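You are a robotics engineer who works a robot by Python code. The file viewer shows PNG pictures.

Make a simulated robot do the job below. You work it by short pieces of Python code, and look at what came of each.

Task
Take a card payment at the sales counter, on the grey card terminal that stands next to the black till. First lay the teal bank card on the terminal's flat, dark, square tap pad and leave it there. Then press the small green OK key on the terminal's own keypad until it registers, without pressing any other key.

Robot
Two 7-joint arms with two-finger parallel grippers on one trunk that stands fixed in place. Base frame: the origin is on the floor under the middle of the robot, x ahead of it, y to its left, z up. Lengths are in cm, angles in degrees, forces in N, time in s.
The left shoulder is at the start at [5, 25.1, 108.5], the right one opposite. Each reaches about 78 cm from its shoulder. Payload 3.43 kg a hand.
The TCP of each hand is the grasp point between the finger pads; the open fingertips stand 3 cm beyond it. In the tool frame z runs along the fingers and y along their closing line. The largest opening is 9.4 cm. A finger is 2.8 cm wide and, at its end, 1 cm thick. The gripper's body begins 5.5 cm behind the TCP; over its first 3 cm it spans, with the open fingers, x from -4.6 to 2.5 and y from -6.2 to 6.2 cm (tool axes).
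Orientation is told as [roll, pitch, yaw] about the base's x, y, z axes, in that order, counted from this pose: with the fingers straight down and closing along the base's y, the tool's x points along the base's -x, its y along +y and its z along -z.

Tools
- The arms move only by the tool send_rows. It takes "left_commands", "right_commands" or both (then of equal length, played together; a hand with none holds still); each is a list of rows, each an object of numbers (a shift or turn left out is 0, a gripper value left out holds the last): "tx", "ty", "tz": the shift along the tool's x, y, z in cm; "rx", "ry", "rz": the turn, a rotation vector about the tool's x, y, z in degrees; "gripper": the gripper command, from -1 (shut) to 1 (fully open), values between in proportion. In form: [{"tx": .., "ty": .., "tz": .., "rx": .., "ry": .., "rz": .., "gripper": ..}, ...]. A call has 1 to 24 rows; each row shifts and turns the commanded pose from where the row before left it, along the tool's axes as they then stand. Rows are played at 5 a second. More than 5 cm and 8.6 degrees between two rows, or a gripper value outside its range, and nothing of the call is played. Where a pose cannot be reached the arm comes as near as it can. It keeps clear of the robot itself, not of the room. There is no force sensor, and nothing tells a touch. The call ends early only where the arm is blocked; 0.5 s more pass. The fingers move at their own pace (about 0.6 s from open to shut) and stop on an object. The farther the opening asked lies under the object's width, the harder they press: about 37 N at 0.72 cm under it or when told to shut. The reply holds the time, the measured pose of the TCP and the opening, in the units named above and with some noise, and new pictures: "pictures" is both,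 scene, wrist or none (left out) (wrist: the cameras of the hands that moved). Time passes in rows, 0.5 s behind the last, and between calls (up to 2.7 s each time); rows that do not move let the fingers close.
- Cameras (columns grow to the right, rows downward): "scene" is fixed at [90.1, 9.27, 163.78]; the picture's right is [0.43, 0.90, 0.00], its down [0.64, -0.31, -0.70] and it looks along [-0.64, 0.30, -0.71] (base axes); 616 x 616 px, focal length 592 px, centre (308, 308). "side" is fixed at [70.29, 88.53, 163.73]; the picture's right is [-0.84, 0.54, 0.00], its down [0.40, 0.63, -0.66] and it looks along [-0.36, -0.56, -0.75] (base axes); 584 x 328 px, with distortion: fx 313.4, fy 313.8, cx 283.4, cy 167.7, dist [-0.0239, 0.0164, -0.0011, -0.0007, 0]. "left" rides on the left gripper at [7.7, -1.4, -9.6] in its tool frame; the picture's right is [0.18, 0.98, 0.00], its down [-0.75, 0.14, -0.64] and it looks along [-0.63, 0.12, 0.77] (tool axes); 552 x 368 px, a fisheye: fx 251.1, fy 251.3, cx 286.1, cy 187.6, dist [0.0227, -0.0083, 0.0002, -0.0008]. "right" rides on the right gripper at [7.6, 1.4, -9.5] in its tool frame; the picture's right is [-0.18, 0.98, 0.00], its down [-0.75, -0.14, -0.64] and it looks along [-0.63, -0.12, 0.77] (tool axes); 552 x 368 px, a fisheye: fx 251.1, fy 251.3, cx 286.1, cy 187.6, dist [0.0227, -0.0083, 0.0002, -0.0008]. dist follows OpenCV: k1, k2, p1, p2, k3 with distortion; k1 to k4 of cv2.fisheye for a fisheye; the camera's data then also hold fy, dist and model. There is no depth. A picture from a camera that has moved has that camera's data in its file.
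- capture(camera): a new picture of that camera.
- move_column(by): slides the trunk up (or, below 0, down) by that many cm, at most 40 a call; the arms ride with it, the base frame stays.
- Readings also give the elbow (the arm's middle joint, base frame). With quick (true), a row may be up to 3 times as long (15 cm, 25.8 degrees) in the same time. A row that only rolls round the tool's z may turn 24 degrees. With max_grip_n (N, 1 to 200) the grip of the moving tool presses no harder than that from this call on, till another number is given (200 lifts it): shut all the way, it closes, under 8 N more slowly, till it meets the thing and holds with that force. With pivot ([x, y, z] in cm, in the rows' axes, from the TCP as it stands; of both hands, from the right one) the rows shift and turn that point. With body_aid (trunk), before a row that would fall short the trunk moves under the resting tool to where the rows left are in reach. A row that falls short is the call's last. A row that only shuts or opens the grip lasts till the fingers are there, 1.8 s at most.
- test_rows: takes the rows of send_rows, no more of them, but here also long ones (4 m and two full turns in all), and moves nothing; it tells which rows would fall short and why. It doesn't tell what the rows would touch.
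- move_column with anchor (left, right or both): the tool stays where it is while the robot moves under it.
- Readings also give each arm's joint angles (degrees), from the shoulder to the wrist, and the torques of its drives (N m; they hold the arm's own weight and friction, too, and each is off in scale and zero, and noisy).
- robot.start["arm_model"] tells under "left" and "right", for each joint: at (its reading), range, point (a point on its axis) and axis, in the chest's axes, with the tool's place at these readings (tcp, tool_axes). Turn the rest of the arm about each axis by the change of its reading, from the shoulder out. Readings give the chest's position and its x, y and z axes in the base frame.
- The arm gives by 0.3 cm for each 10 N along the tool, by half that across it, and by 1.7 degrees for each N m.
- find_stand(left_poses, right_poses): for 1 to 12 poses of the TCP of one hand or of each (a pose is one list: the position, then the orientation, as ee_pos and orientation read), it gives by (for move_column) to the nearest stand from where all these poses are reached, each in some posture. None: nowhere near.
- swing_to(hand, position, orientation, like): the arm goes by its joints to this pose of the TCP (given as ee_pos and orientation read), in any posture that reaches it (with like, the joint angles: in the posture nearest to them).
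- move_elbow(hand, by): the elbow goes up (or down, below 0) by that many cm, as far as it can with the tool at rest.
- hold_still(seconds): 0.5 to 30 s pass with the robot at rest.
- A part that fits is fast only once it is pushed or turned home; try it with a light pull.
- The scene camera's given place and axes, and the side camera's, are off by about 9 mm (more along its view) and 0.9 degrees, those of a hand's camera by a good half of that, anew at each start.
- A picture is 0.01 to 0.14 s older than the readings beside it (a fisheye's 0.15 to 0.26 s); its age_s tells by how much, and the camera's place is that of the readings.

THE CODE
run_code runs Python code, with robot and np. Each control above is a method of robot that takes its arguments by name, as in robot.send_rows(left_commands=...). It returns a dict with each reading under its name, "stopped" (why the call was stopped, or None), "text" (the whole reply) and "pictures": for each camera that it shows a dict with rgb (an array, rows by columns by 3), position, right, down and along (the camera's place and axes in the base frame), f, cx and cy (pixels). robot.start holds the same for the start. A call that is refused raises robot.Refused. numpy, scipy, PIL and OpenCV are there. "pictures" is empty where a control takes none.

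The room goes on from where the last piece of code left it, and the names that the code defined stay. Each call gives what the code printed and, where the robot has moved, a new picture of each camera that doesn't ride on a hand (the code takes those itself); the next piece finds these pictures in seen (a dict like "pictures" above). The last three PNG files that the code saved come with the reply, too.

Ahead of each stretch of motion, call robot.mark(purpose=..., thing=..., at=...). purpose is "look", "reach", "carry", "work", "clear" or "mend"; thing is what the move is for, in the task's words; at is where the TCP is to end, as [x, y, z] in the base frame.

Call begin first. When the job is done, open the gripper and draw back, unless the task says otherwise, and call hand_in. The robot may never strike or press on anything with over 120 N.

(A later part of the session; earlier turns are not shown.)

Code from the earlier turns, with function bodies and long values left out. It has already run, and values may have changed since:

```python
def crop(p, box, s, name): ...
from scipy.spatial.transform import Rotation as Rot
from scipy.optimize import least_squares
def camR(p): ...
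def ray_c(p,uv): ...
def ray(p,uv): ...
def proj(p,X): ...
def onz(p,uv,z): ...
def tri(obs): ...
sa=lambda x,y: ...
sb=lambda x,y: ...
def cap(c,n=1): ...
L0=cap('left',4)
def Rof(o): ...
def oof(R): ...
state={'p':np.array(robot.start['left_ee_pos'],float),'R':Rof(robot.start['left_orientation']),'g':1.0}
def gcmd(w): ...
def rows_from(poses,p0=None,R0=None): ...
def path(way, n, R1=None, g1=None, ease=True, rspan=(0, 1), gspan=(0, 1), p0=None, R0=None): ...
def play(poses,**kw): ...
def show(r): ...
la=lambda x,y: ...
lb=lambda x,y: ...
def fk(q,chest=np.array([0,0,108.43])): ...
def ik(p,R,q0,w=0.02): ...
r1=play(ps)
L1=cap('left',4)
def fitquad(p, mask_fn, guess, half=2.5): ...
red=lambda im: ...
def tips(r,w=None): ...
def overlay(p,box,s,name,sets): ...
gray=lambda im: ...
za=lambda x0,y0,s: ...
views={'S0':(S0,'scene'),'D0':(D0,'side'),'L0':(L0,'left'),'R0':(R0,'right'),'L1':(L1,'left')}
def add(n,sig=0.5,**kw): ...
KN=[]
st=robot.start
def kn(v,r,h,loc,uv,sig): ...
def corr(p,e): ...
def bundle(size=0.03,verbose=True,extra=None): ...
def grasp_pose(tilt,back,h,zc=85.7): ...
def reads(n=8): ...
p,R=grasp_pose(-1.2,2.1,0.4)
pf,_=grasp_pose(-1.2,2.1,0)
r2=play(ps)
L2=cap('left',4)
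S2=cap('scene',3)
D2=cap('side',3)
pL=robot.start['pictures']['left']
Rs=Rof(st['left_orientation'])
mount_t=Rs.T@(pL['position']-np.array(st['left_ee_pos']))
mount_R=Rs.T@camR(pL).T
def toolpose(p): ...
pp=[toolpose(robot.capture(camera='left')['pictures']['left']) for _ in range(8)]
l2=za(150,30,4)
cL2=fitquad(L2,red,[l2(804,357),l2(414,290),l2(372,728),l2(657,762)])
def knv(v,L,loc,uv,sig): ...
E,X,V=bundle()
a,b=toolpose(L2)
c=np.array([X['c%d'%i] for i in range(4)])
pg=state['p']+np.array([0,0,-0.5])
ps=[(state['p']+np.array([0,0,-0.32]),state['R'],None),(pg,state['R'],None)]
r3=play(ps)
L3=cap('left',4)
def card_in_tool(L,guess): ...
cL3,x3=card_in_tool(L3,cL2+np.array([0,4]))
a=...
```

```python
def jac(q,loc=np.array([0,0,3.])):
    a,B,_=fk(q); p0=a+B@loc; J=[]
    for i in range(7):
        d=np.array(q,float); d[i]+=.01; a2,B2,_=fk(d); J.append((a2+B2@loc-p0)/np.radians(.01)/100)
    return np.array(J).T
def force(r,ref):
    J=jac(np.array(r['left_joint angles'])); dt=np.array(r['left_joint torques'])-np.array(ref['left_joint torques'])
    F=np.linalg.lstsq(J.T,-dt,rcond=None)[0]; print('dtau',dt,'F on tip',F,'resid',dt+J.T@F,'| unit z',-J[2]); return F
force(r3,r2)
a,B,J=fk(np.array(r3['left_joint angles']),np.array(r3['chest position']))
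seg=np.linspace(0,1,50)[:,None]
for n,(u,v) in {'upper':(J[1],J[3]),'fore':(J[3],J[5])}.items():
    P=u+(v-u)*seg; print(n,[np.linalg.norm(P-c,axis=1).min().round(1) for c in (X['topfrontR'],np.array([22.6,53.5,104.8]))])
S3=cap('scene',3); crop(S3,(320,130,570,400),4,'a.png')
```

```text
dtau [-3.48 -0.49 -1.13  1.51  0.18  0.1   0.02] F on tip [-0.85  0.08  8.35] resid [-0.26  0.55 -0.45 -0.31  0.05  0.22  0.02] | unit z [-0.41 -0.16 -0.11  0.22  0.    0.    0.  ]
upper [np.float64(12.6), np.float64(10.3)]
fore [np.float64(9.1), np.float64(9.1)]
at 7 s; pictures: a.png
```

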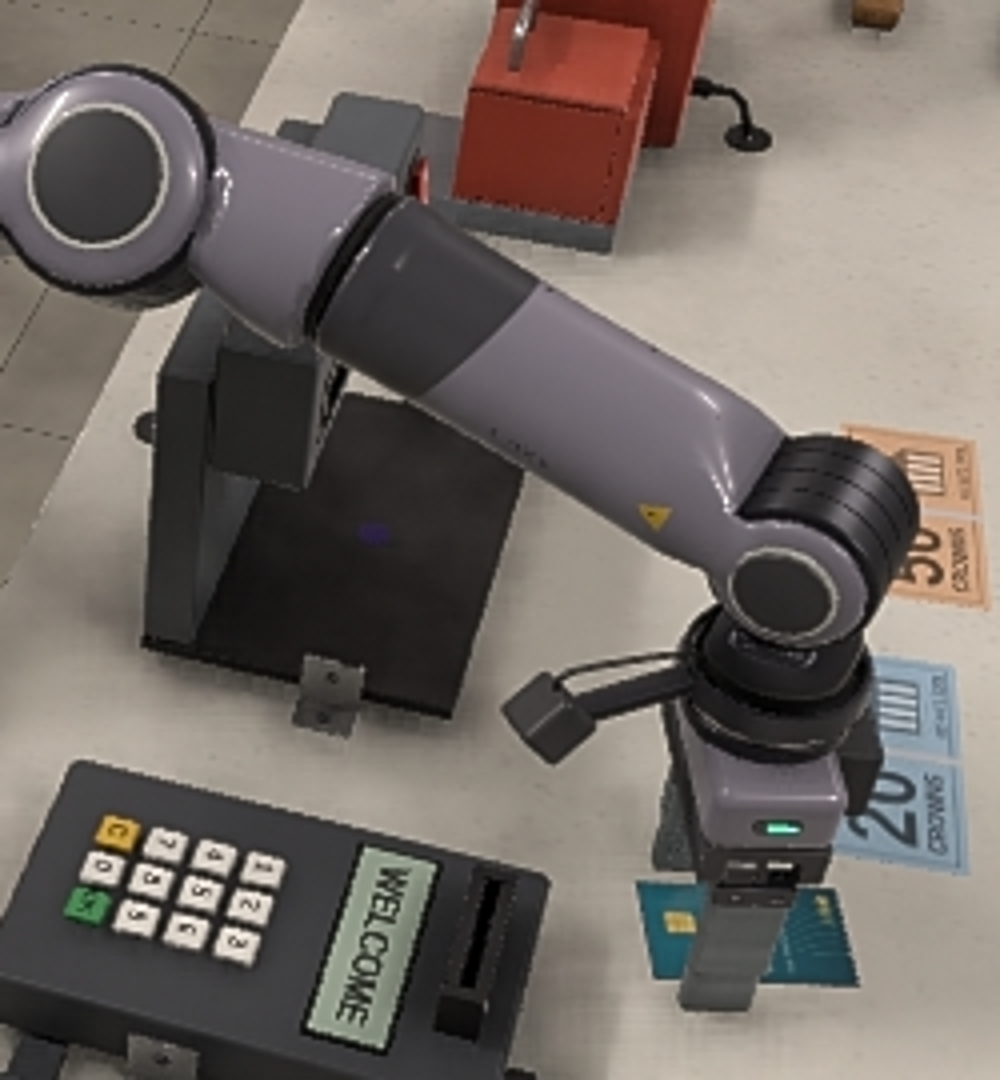

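```python
p=state['p']+np.array([0,0,0.17])
rows=rows_from([(p,state['R'],None)])+[dict(gripper=-1.0)]
r4=robot.send_rows(left_commands=rows,max_grip_n=7); state['p']=p; state['g']=-1.0; show(r4); print(r4['text'][:600]); force(r4,r2)
L4=cap('left',4); crop(L4,(150,30,450,250),4,'a.png')
```

```text
t 9.1 stopped None | pos [45.75, 64.87, 88.97] cmd [45.69 65.05 88.8 ] | ori [0.0, -1.3, 61.3] cmd [ 0.  -1.2 61.3] | w 5.36
   q [-65.1, 126.3, 20.0, 38.4, -41.4, 73.7, -150.3] tau [9.48, 4.17, 1.91, -2.67, 0.03, -0.05, 0.01] elbow [22.24, 48.68, 114.2] chest [0.03, 0.03, 108.06]
time: 9.1
left_ee_pos: [45.75, 64.87, 88.97]
left_orientation: [0.0, -1.3, 61.3]
left_gripper_width: 5.36
left_joint angles: [-65.1, 126.3, 20.0, 38.4, -41.4, 73.7, -150.3]
left_joint torques: [9.48, 4.17, 1.91, -2.67, 0.03, -0.05, 0.01]
left_elbow: [22.24, 48.68, 114.2]
right_ee_pos: [33.69, 4.88, 118.62]
right_orientation: [0.0, 0.0, 0.1]
right_gripper_width: 9.4
right_joint angles: [122.4, -5.7, -69.8, 66.7, -64.0, 115.6, -95.6]
right_joint torques: [10.97, 4.29, 4.76, -2.51, 0.15, -0.17, 0.0]
right_elbow: [29.54, -20.39, 124.26]
left joints allow a turn about the tool's z of: [20.0, -330.0
dtau [-1.48 -0.13 -1.02  0.97 -0.02  0.07  0.02] F on tip [0.3  0.36 3.51] resid [ 0.02  0.47 -0.61  0.07 -0.06 -0.04  0.02] | unit z [-0.41 -0.17 -0.11  0.22  0.    0.    0.  ]
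at 9 s; pictures: scene, side, a.png
```

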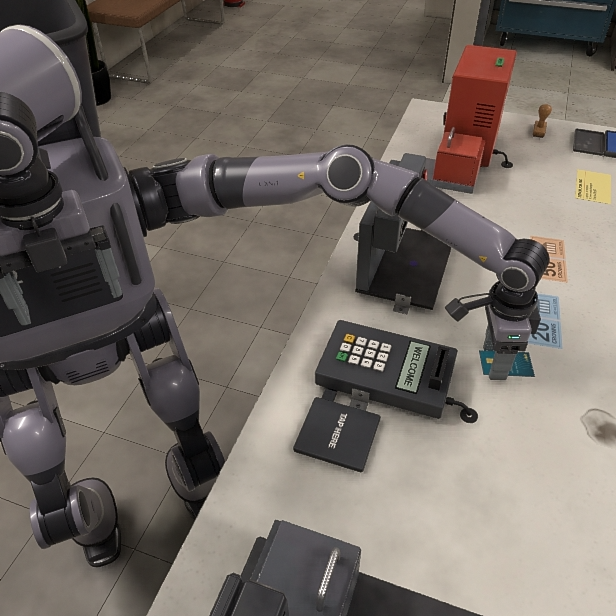

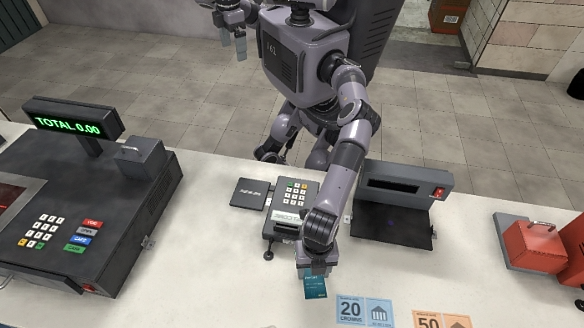

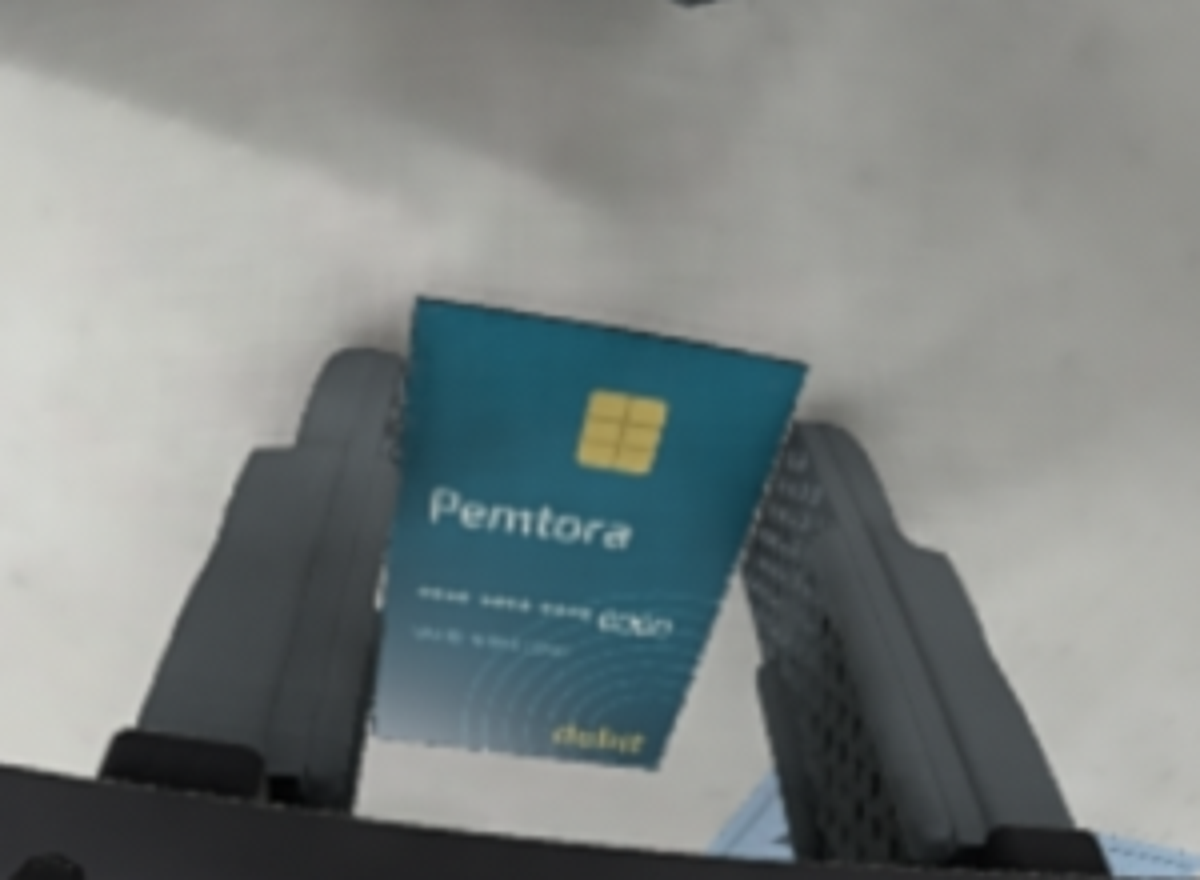

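```python
padc=np.mean([X['pad%d'%i] for i in(1,2,3,4)],0); print(padc)
yawp=45.0; axp=np.array([np.cos(np.radians(yawp)),np.sin(np.radians(yawp)),0])
place=padc-2.1*axp; place[2]=88.95+(padc[2]-85.71)
robot.mark(purpose='carry',thing='teal bank card',at=[float(v) for v in place])
p0=state['p'].copy()
ps=[(p0+np.array([0,-0.04*h,h]),state['R'],None) for h in (0.3,0.9,1.9,3.0,3.8)]
r5=play(ps)
L5=cap('left',4); crop(L5,(150,30,450,250),4,'a.png')
S5=cap('scene',2); crop(S5,(460,290,570,390),9,'b.png')
```

```text
[46.93 34.39 86.84]
t 10.7 stopped None | pos [45.75, 64.96, 92.48] cmd [45.69 64.9  92.6 ] | ori [0.0, -1.3, 61.3] cmd [ 0.  -1.2 61.3] | w 5.36
   q [-59.7, 126.8, 18.6, 38.6, -42.8, 77.6, -149.7] tau [11.22, 6.02, 2.94, -3.95, 0.07, 0.07, -0.03] elbow [22.17, 48.53, 115.81] chest [-0.09, -0.01, 108.04]
at 11 s; pictures: scene, side, a.png, b.png
```

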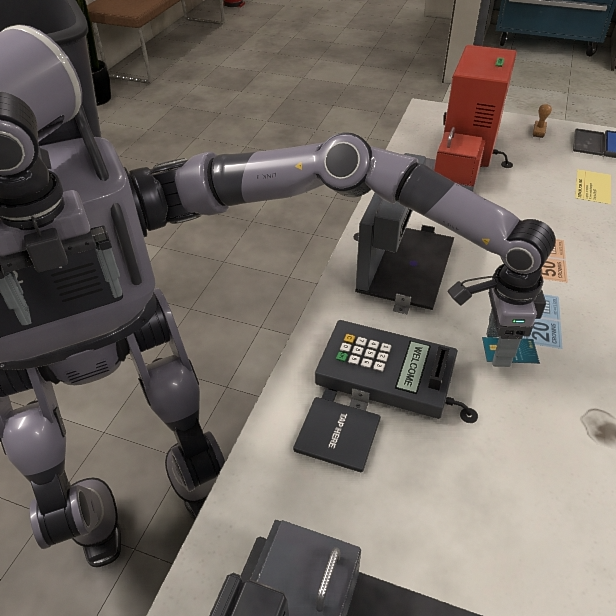

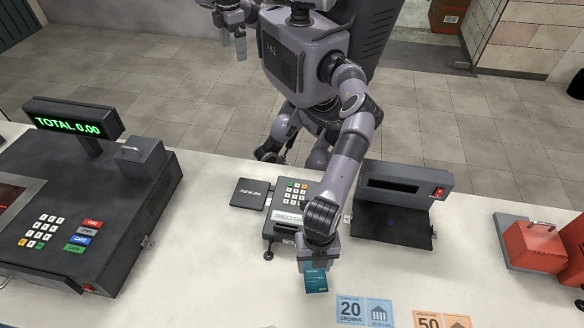

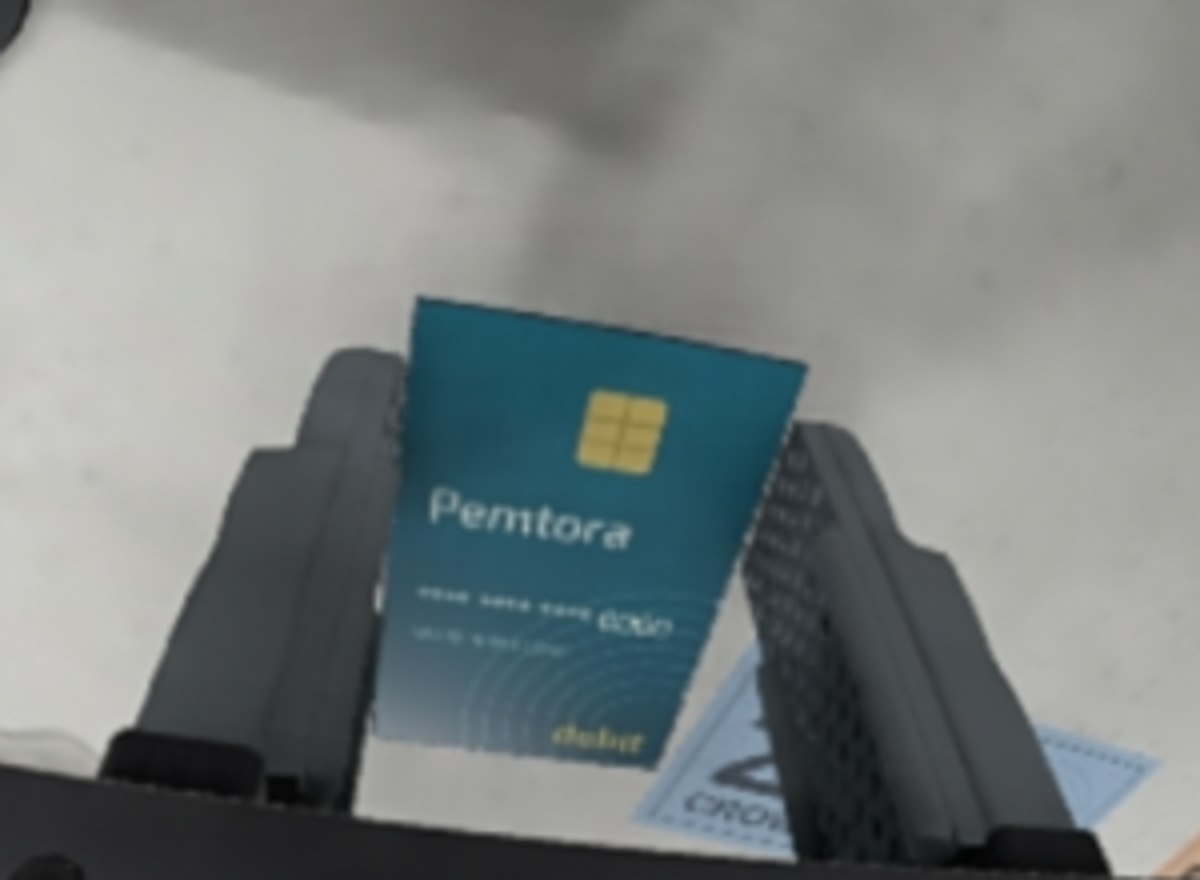

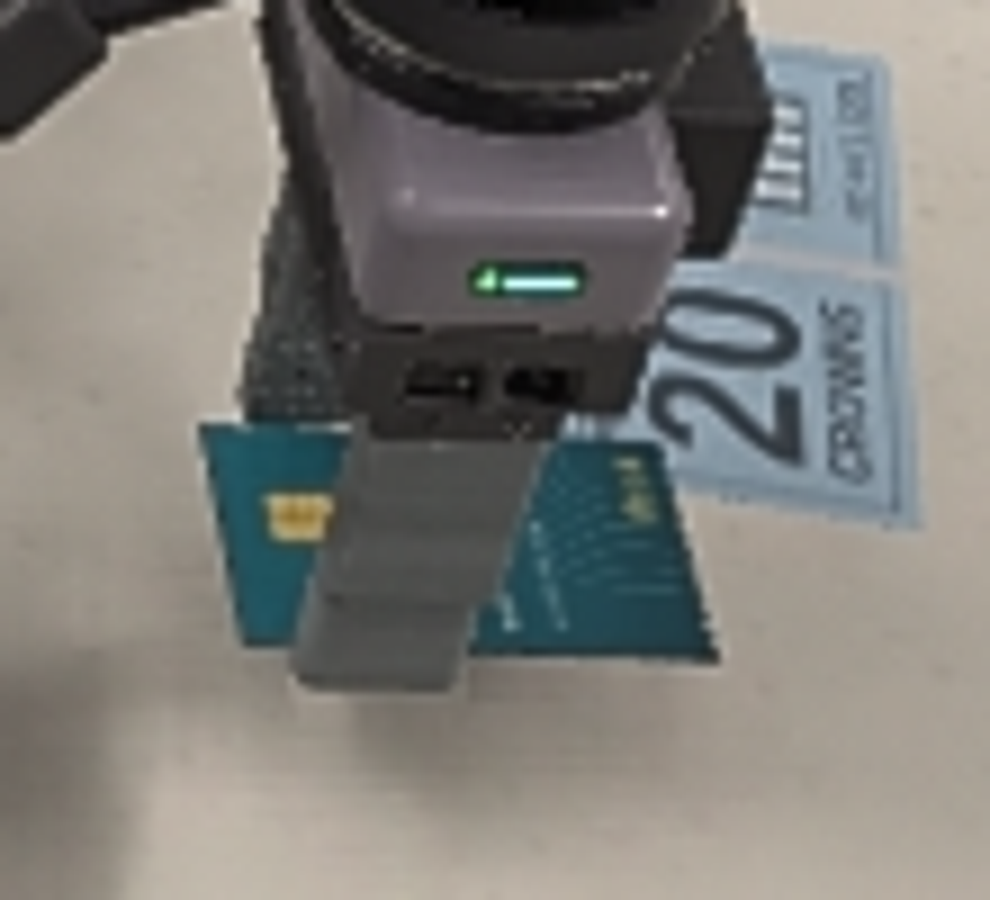

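```python
Sc,Dc=V['S0'],V['D0']
for k,(a,b) in {'slotFarL':(sa(672,272),sb(447,346)),'slotFarR':(sa(645,402),sb(318,331)),'bodyFarL':(sa(709,275),sb(497,410)),'bodyFarR':(sa(652,515),sb(262,368)),'bodyNearR':(sa(141,370),sb(343,80)),'bodyNearL':(sa(233,160),sb(548,107))}.items():
    print(k,*tri([(Sc,a),(Dc,b)]))
Rp=Rof([0,-1.2,yawp])
above=place+np.array([0,0,2.2])
ps=path([np.array([45.6,63,106.]),np.array([45.4,34.,105.]),above],18,R1=Rp,rspan=(0.03,0.8))
print(robot.test_rows(left_commands=rows_from(ps+path([place-np.array([0,0,.3])],2,p0=above,R0=Rp)))['text'])
q=np.array(r5['left_joint angles'])
for p,Q,g in ps:
    q,e=ik(p,Q,q); a,B,J=fk(q); print(p,q.round(0),round(e,2),'elbow',J[3])
```

```text
slotFarL [43.84 55.73 92.52] [array([-0.4, -0.4]), array([-0.2,  0.3])]
slotFarR [48.82 51.16 92.31] [array([0. , 0.1]), array([ 0., -0.])]
bodyFarL [42.72 58.92 89.53] [array([-0.3, -0.3]), array([-0.2,  0.2])]
bodyFarR [51.74 49.96 89.42] [array([-0.2, -0.2]), array([-0.1,  0.1])]
bodyNearR [37.23 35.36 89.64] [array([0.4, 0.7]), array([ 0.2, -0.3])]
bodyNearL [28.11 44.1  89.56] [array([-0.4, -0.6]), array([-0.2,  0.3])]
every row is in reach
[45.69 64.75 93.43] [ -59.  127.   18.   39.  -43.   78. -149.] 0.0 elbow [ 21.67  48.55 116.32]
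[45.68 64.34 94.71] [ -56.  127.   18.   40.  -44.   79. -149.] 0.0 elbow [ 21.35  48.5  117.09]
[45.66 63.51 96.29] [ -52.  127.   17.   43.  -45.   80. -148.] 0.0 elbow [ 20.79  48.45 118.21]
[45.64 62.12 97.95] [ -48.  128.   15.   47.  -47.   81. -146.] 0.0 elbow [ 20.    48.37 119.56]
[45.62 60.15 99.47] [ -42.  128.   14.   53.  -48.   81. -143.] 0.0 elbow [ 19.08  48.23 120.96]
[ 45.59  57.71 100.71] [ -38.  129.   13.   59.  -49.   81. -140.] 0.0 elbow [ 18.19  48.01 122.27]
[ 45.57  54.92 101.59] [ -34.  130.   13.   65.  -50.   81. -136.] 0.0 elbow [ 17.45  47.68 123.44]
[ 45.54  51.92 102.1 ] [ -31.  131.   13.   72.  -50.   80. -133.] 0.0 elbow [ 16.96  47.26 124.44]
[ 45.52  48.8  102.24] [ -29.  132.   14.   77.  -50.   79. -129.] 0.0 elbow [ 16.74  46.73 125.29]
[ 45.5   45.7  102.01] [ -29.  134.   15.   82.  -49.   77. -126.] 0.0 elbow [ 16.81  46.12 126.  ]
[ 45.48  42.7  101.43] [ -29.  136.   16.   87.  -49.   74. -122.] 0.0 elbow [ 17.16  45.43 126.56]
[ 45.46  39.93 100.49] [ -30.  138.   17.   90.  -49.   72. -120.] 0.0 elbow [ 17.76  44.71 126.95]
[45.45 37.51 99.22] [ -31.  139.   18.   93.  -49.   69. -117.] 0.0 elbow [ 18.55  43.98 127.14]
[45.44 35.56 97.69] [ -33.  141.   19.   96.  -49.   66. -114.] 0.0 elbow [ 19.47  43.27 127.16]
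[45.44 34.18 96.01] [ -35.  143.   20.   97.  -49.   62. -112.] 0.0 elbow [ 20.39  42.69 126.98]
[45.44 33.38 94.42] [ -37.  143.   20.   99.  -50.   60. -110.] 0.0 elbow [ 21.2   42.3  126.65]
[45.44 33.02 93.12] [ -39.  144.   20.   99.  -51.   58. -109.] 0.0 elbow [ 21.81  42.09 126.29]
[45.44 32.91 92.28] [ -40.  144.   20.   99.  -51.   56. -109.] 0.0 elbow [ 22.17  42.   126.02]
at 11 s; pictures: scene, side
```

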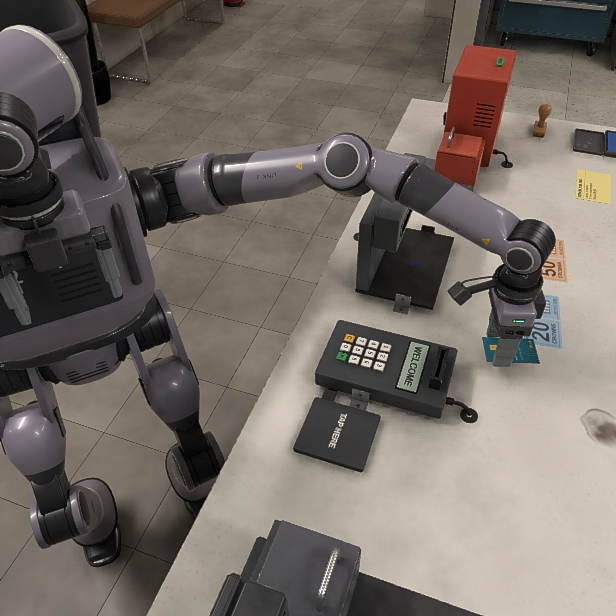

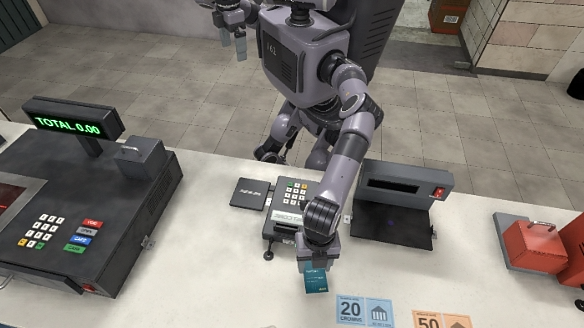

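```python
ps=path([np.array([45.6,63.5,105.]),np.array([45.4,34.,103.]),above],18,R1=Rp,rspan=(0.03,0.8))
r6=play(ps)
L6=cap('left',4); crop(L6,(0,0,552,368),2,'a.png')
S6=cap('scene',3); crop(S6,(280,300,480,490),5,'b.png'); D6=cap('side',3); crop(D6,(215,150,335,260),8,'c.png')
```

```text
t 14.6 stopped None | pos [45.47, 32.77, 92.23] cmd [45.44 32.91 92.28] | ori [-0.1, -0.9, 45.0] cmd [-0.  -1.2 45. ] | w 5.36
   q [-44.6, 136.8, 29.8, 99.2, -60.6, 63.3, -103.1] tau [12.21, 3.57, 4.99, -2.33, -0.04, -0.06, 0.03] elbow [21.89, 44.91, 123.1] chest [-0.15, -0.02, 108.38]
at 15 s; pictures: scene, side, a.png, b.png, c.png
```

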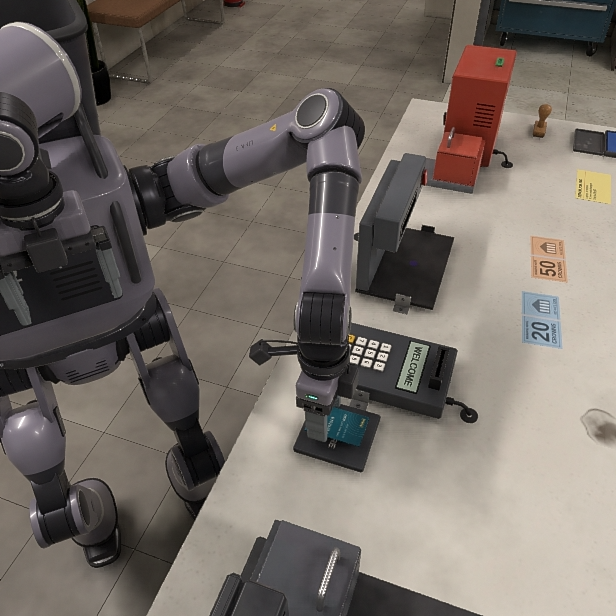

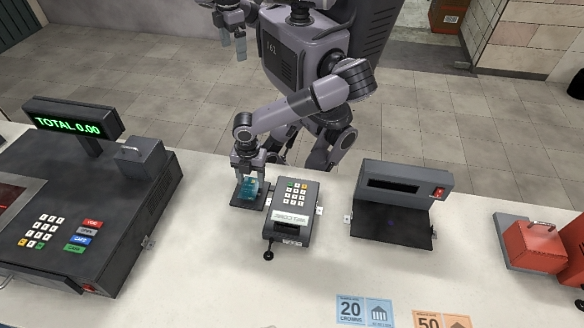

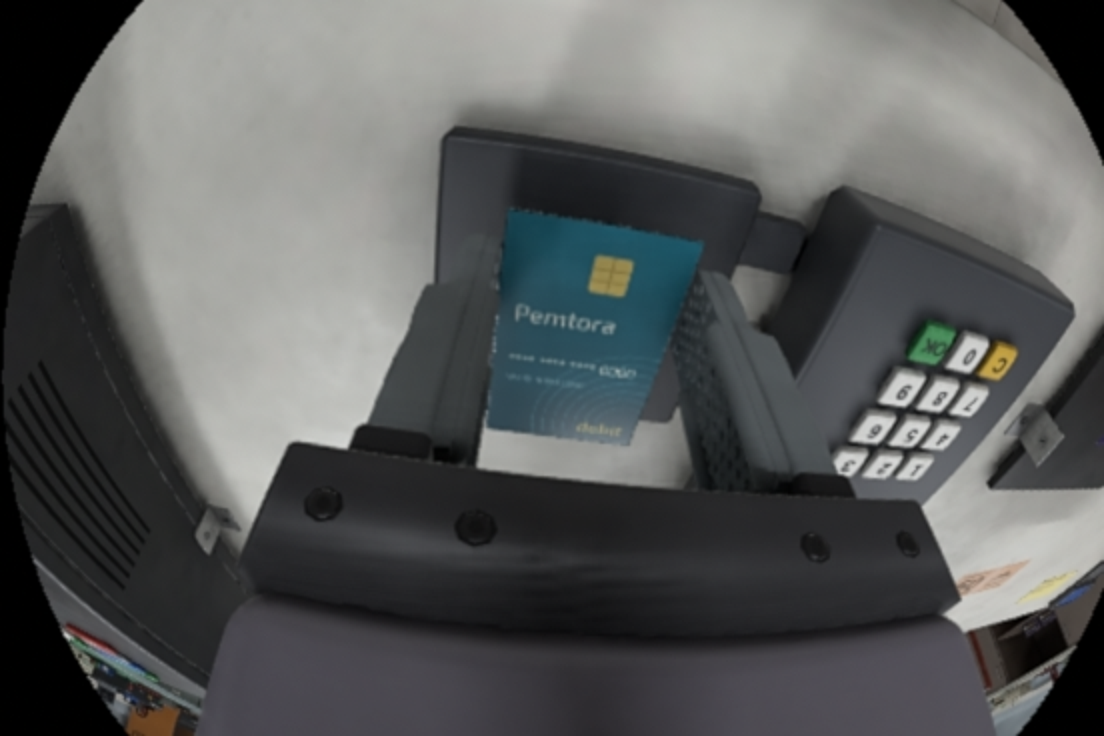

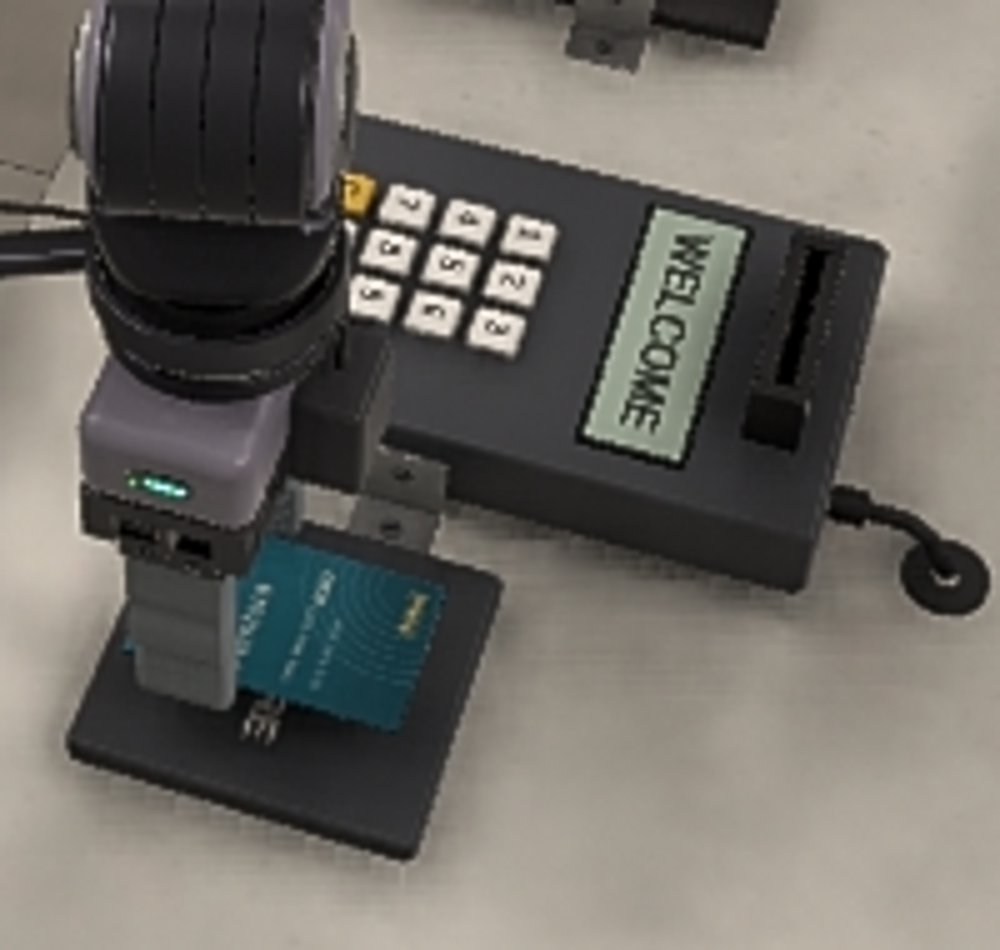

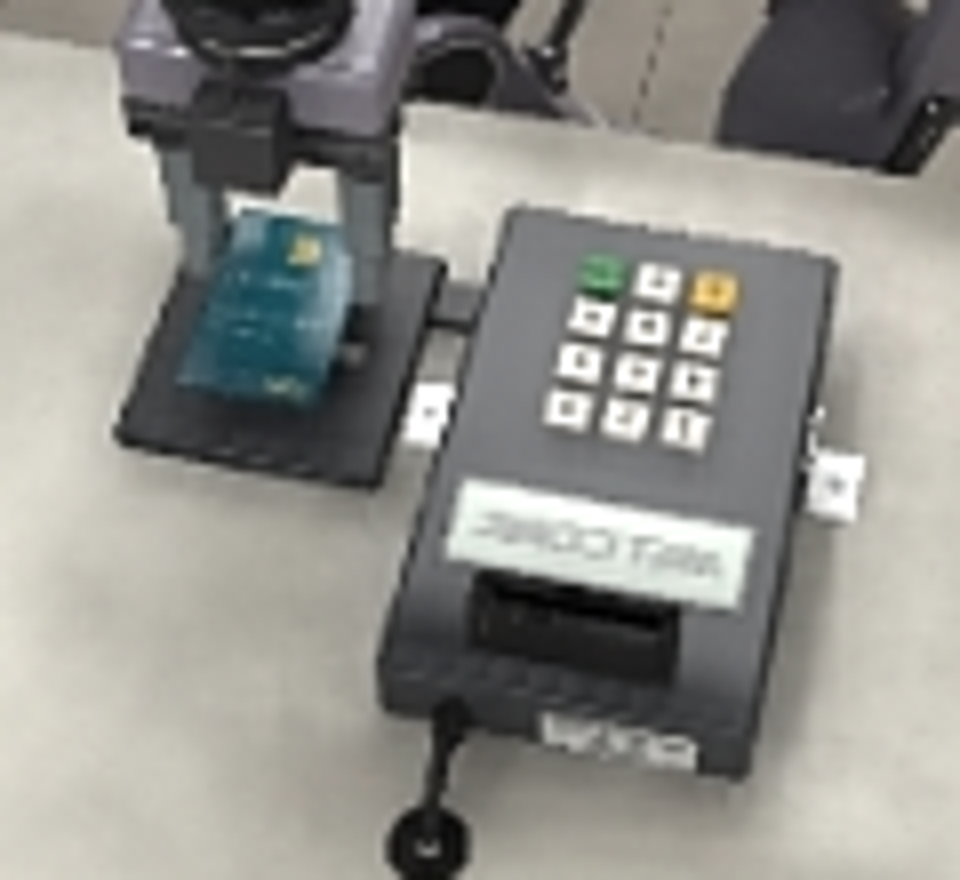

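```python
L6c=corr(L6,E[2])
overlay(L6,(200,40,420,230),5,'a.png',[(proj(L6c,[X['pad%d'%i] for i in(1,2,3,4)]),(255,0,0))])
overlay(L6,(400,140,540,260),8,'b.png',[(proj(L6c,[X[k] for k in('ok','C','k0','k9','k1','k3')]),(255,0,0))])
a,b=toolpose(L6); print(a,oof(b))
```

```text
[45.5  32.84 92.26] [ 0.01 -1.04 45.03]
at 15 s; pictures: a.png, b.png
```

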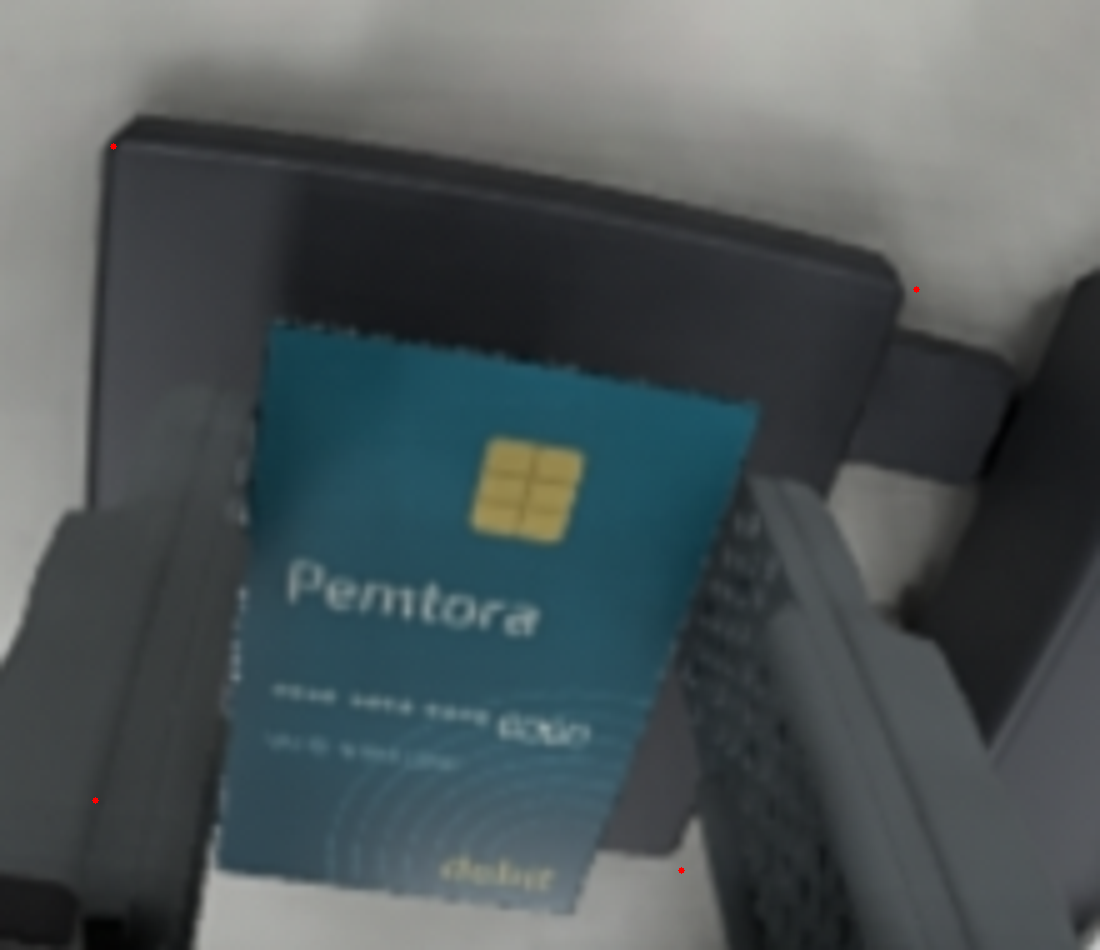

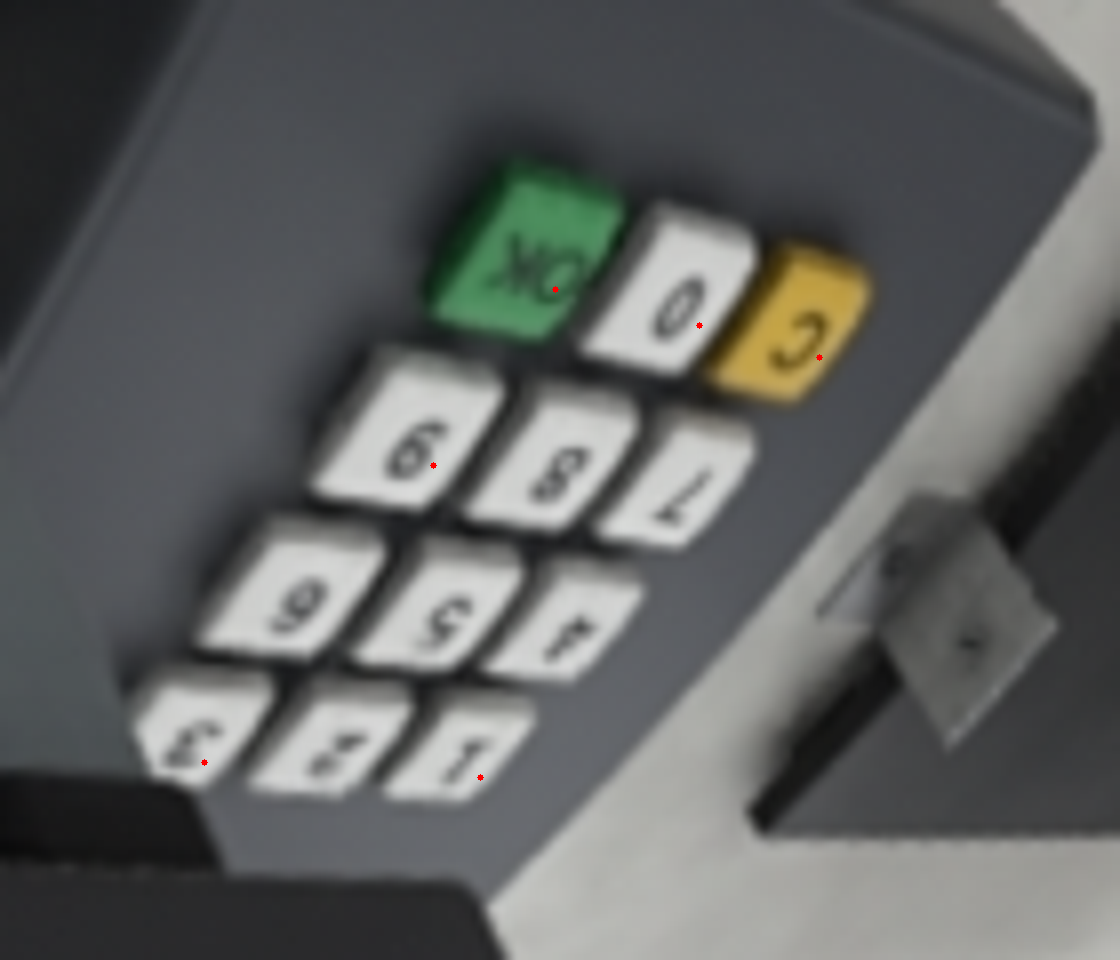

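```python
views['L6']=(L6,'left'); k6=za(400,140,8); p6=za(200,40,5)
for n,uv in {'ok':(538,262),'k0':(678,303),'C':(798,336),'k9':(414,444),'k1':(465,757),'k3':(190,742)}.items(): add(n,0.6,L6=k6(*uv))
add('pad4',0.8,L6=p6(106,140)); add('pad1',0.8,L6=p6(908,286)); add('pad2',0.8,L6=p6(675,857))
E,X,V=bundle(size=0.05)
padc=np.mean([X['pad%d'%i] for i in(1,2,3,4)],0); print('pad',padc)
```

```text
rms 0.624643420093634
[[ 0.81 -0.61 -1.24 -0.29 -0.62  0.28]
 [ 0.53 -0.11 -0.13  0.02  0.25  0.46]
 [-0.63  0.09  0.54 -0.6   0.05  0.62]
 [ 0.33  0.34 -1.07  0.02  0.54 -0.06]]
C [33.4  43.52 90.18] [0.07 0.07 0.09]
baseFR [31.1  62.25 86.9 ] [0.27 0.15 0.39]
c0 [42.36 64.56 85.78] [0.04 0.06 0.09]
c1 [47.08 61.98 85.78] [0.04 0.05 0.09]
c2 [51.18 69.46 85.79] [0.05 0.07 0.09]
c3 [46.49 72.07 85.78] [0.04 0.07 0.09]
grom [52.86 54.92 85.83] [0.08 0.08 0.16]
k0 [34.9  42.03 90.18] [0.06 0.07 0.09]
k1 [37.84 48.01 90.18] [0.06 0.08 0.09]
k3 [40.87 44.99 90.18] [0.06 0.07 0.09]
k9 [37.89 42.   90.18] [0.06 0.07 0.09]
note1 [44.14 72.55 85.71] [0.06 0.1  0.1 ]
note2 [48.37 77.86 85.7 ] [0.09 0.13 0.1 ]
ok [36.39 40.5  90.18] [0.06 0.06 0.09]
pad1 [39.65 34.12 86.79] [0.08 0.08 0.12]
pad2 [47.1  41.66 86.78] [0.09 0.13 0.13]
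pad3 [54.27 34.69 86.78] [0.12 0.12 0.13]
pad4 [46.74 27.08 86.79] [0.08 0.07 0.13]
topfrontL [  9.76  71.87 104.49] [0.35 0.22 0.35]
topfrontR [ 25.2   56.67 104.56] [0.27 0.19 0.29]
known res [('L1', [0.6, -1.4]), ('L1', [-0.3, -1.6]), ('L0', [0.6, 0.5]), ('L0', [-1.5, -0.3]), ('R0', [0.2, 0.4]), ('R0', [-0.0, 0.0]), ('S0', [0.1, 0.2]), ('S0', [-0.8, -0.9]), ('D0', [0.2, -0.5]), ('D0', [-0.7, -0.8]), ('S0', [0.6, -0.7]), ('S0', [1.5, -0.7]), ('S0', [0.7, -0.0]), ('S0', [-0.6, 0.1]), ('D0', [0.1, -0.4]), ('D0', [0.3, -0.1]), ('D0', [-0.1, -0.8]), ('L2', [0.7, 0.6]), ('L2', [-1.0, 0.2]), ('L2', [-0.9, 1.3])]
pad [46.94 34.39 86.79]
at 15 s; pictures: none, as the robot has not moved
```

```python
place=padc-2.05*axp; place[2]=89.97
robot.mark(purpose='carry',thing='teal bank card',at=[float(v) for v in place])
ps=path([place],5)
r7=play(ps); force(r7,r6)
L7=cap('left',3); crop(L7,(150,30,552,280),3,'a.png')
S7=cap('scene',3); crop(S7,(280,300,480,490),5,'b.png')
```

```text
t 15.9 stopped None | pos [45.42, 32.66, 90.18] cmd [45.49 32.94 89.97] | ori [-0.1, -1.4, 44.9] cmd [-0.  -1.2 45. ] | w 5.36
   q [-47.0, 137.2, 29.0, 99.6, -62.4, 60.2, -102.0] tau [8.07, 3.24, 3.27, -1.73, 0.02, -0.03, -0.04] elbow [22.51, 44.7, 122.49] chest [-0.2, -0.06, 108.4]
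dtau [-4.14 -0.33 -1.72  0.6   0.06  0.03 -0.07] F on tip [-1.93  0.43 10.58] resid [-0.26  0.05  0.27 -0.31  0.14  0.43 -0.07] | unit z [-0.41 -0.05 -0.23  0.13  0.    0.    0.  ]
at 16 s; pictures: scene, side, a.png, b.png
```

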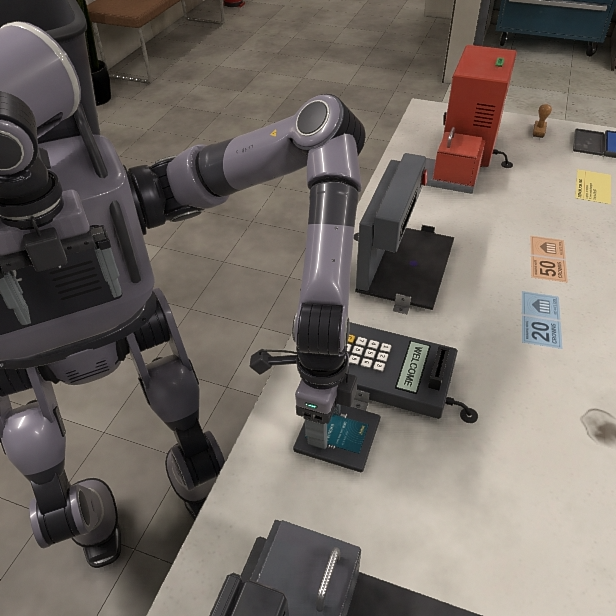

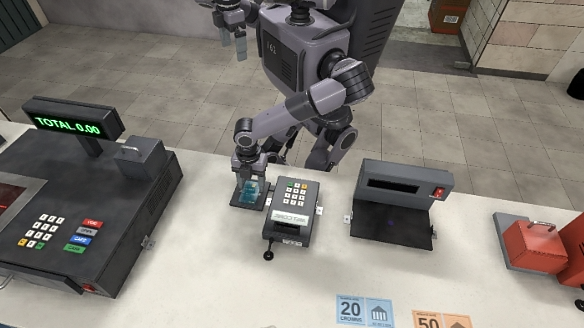

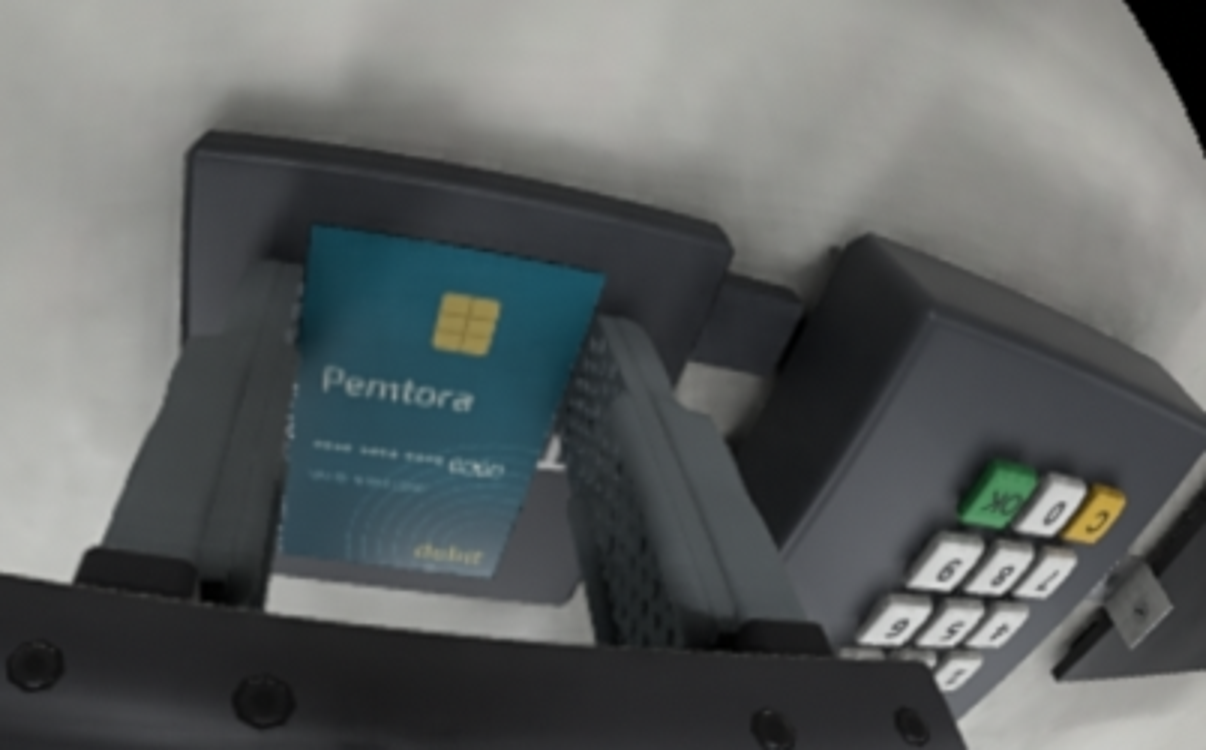

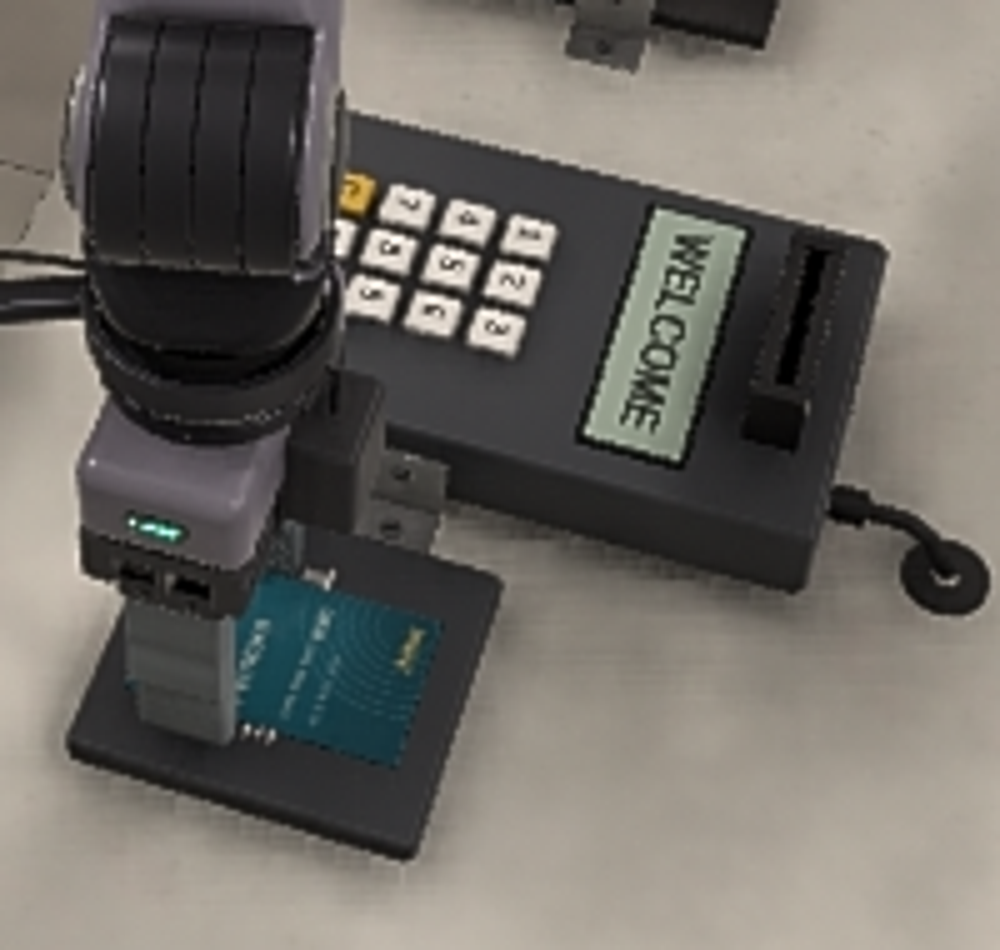

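```python
ayp=np.array([-axp[1],axp[0],0])
Rk=Rof([0,0,45.0])
press=X['ok']-0.75*axp-0.4*ayp; press[2]=93.45
hover=press+np.array([0,0,1.8])
pl=state['p']+np.array([0,0,0.22])
rows=rows_from([(pl,state['R'],gcmd(6.8))])+[dict(gripper=gcmd(6.8)),dict()]
g_old=state['g']; state['g']=gcmd(6.8)
ps=path([pl+np.array([0,0,9.5]),hover+np.array([1,-1,4.0]),hover],13,R1=Rk,g1=-1.0,gspan=(0.2,0.6),p0=pl)
for p,Q,g in ps: print(p,round(g,2))
t=robot.test_rows(left_commands=rows+rows_from(ps+path([press-np.array([0,0,.8])],3,p0=hover,R0=Rk),p0=pl))['text']; print(t)
if 'every row' in t:
    robot.mark(purpose='clear',thing='teal bank card',at=[float(v) for v in pl])
    r8=robot.send_rows(left_commands=rows[:2]); state['p']=pl; show(r8)
    if r8['left_gripper_width']>6.3:
        robot.mark(purpose='reach',thing='green OK key',at=[float(v) for v in hover])
        r9=play(ps,max_grip_n=200)
        L9=cap('left',4); crop(L9,(120,0,460,250),3,'a.png')
        S9=cap('scene',3); crop(S9,(280,300,480,490),5,'b.png'); D9=cap('side',3); crop(D9,(215,140,335,260),8,'c.png')
```

```text
[45.48 32.95 90.74] 0.45
[45.41 32.99 91.69] 0.45
[45.22 33.13 92.93] 0.45
[44.79 33.42 94.35] 0.28
[44.03 33.95 95.76] -0.07
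[42.91 34.73 96.93] -0.45
[41.54 35.69 97.68] -0.83
[40.09 36.72 97.93] -1.0
[38.73 37.7  97.75] -1.0
[37.58 38.54 97.23] -1.0
[36.77 39.16 96.49] -1.0
[36.31 39.53 95.75] -1.0
[36.14 39.69 95.25] -1.0
every row is in reach
t 16.8 stopped None | pos [45.61, 32.73, 90.28] cmd [45.49 32.94 90.19] | ori [-0.1, -1.4, 44.9] cmd [-0.  -1.2 45. ] | w 6.74
   q [-47.0, 137.3, 29.0, 99.4, -62.3, 60.3, -102.1] tau [10.01, 3.36, 3.43, -1.33, 0.02, 0.18, 0.04] elbow [22.74, 44.59, 122.73] chest [-0.16, -0.03, 108.37]
t 19.8 stopped None | pos [36.08, 39.6, 95.11] cmd [36.14 39.69 95.25] | ori [-0.3, 0.0, 44.9] cmd [ 0.  0. 45.] | w 0.0
   q [-17.7, 113.6, 15.7, 115.2, -70.8, 77.6, -105.1] tau [7.71, 7.02, 5.5, -1.61, -0.07, 0.06, 0.05] elbow [10.63, 52.27, 119.47] chest [-0.15, -0.01, 108.33]
at 20 s; pictures: scene, side, a.png, b.png, c.png
```

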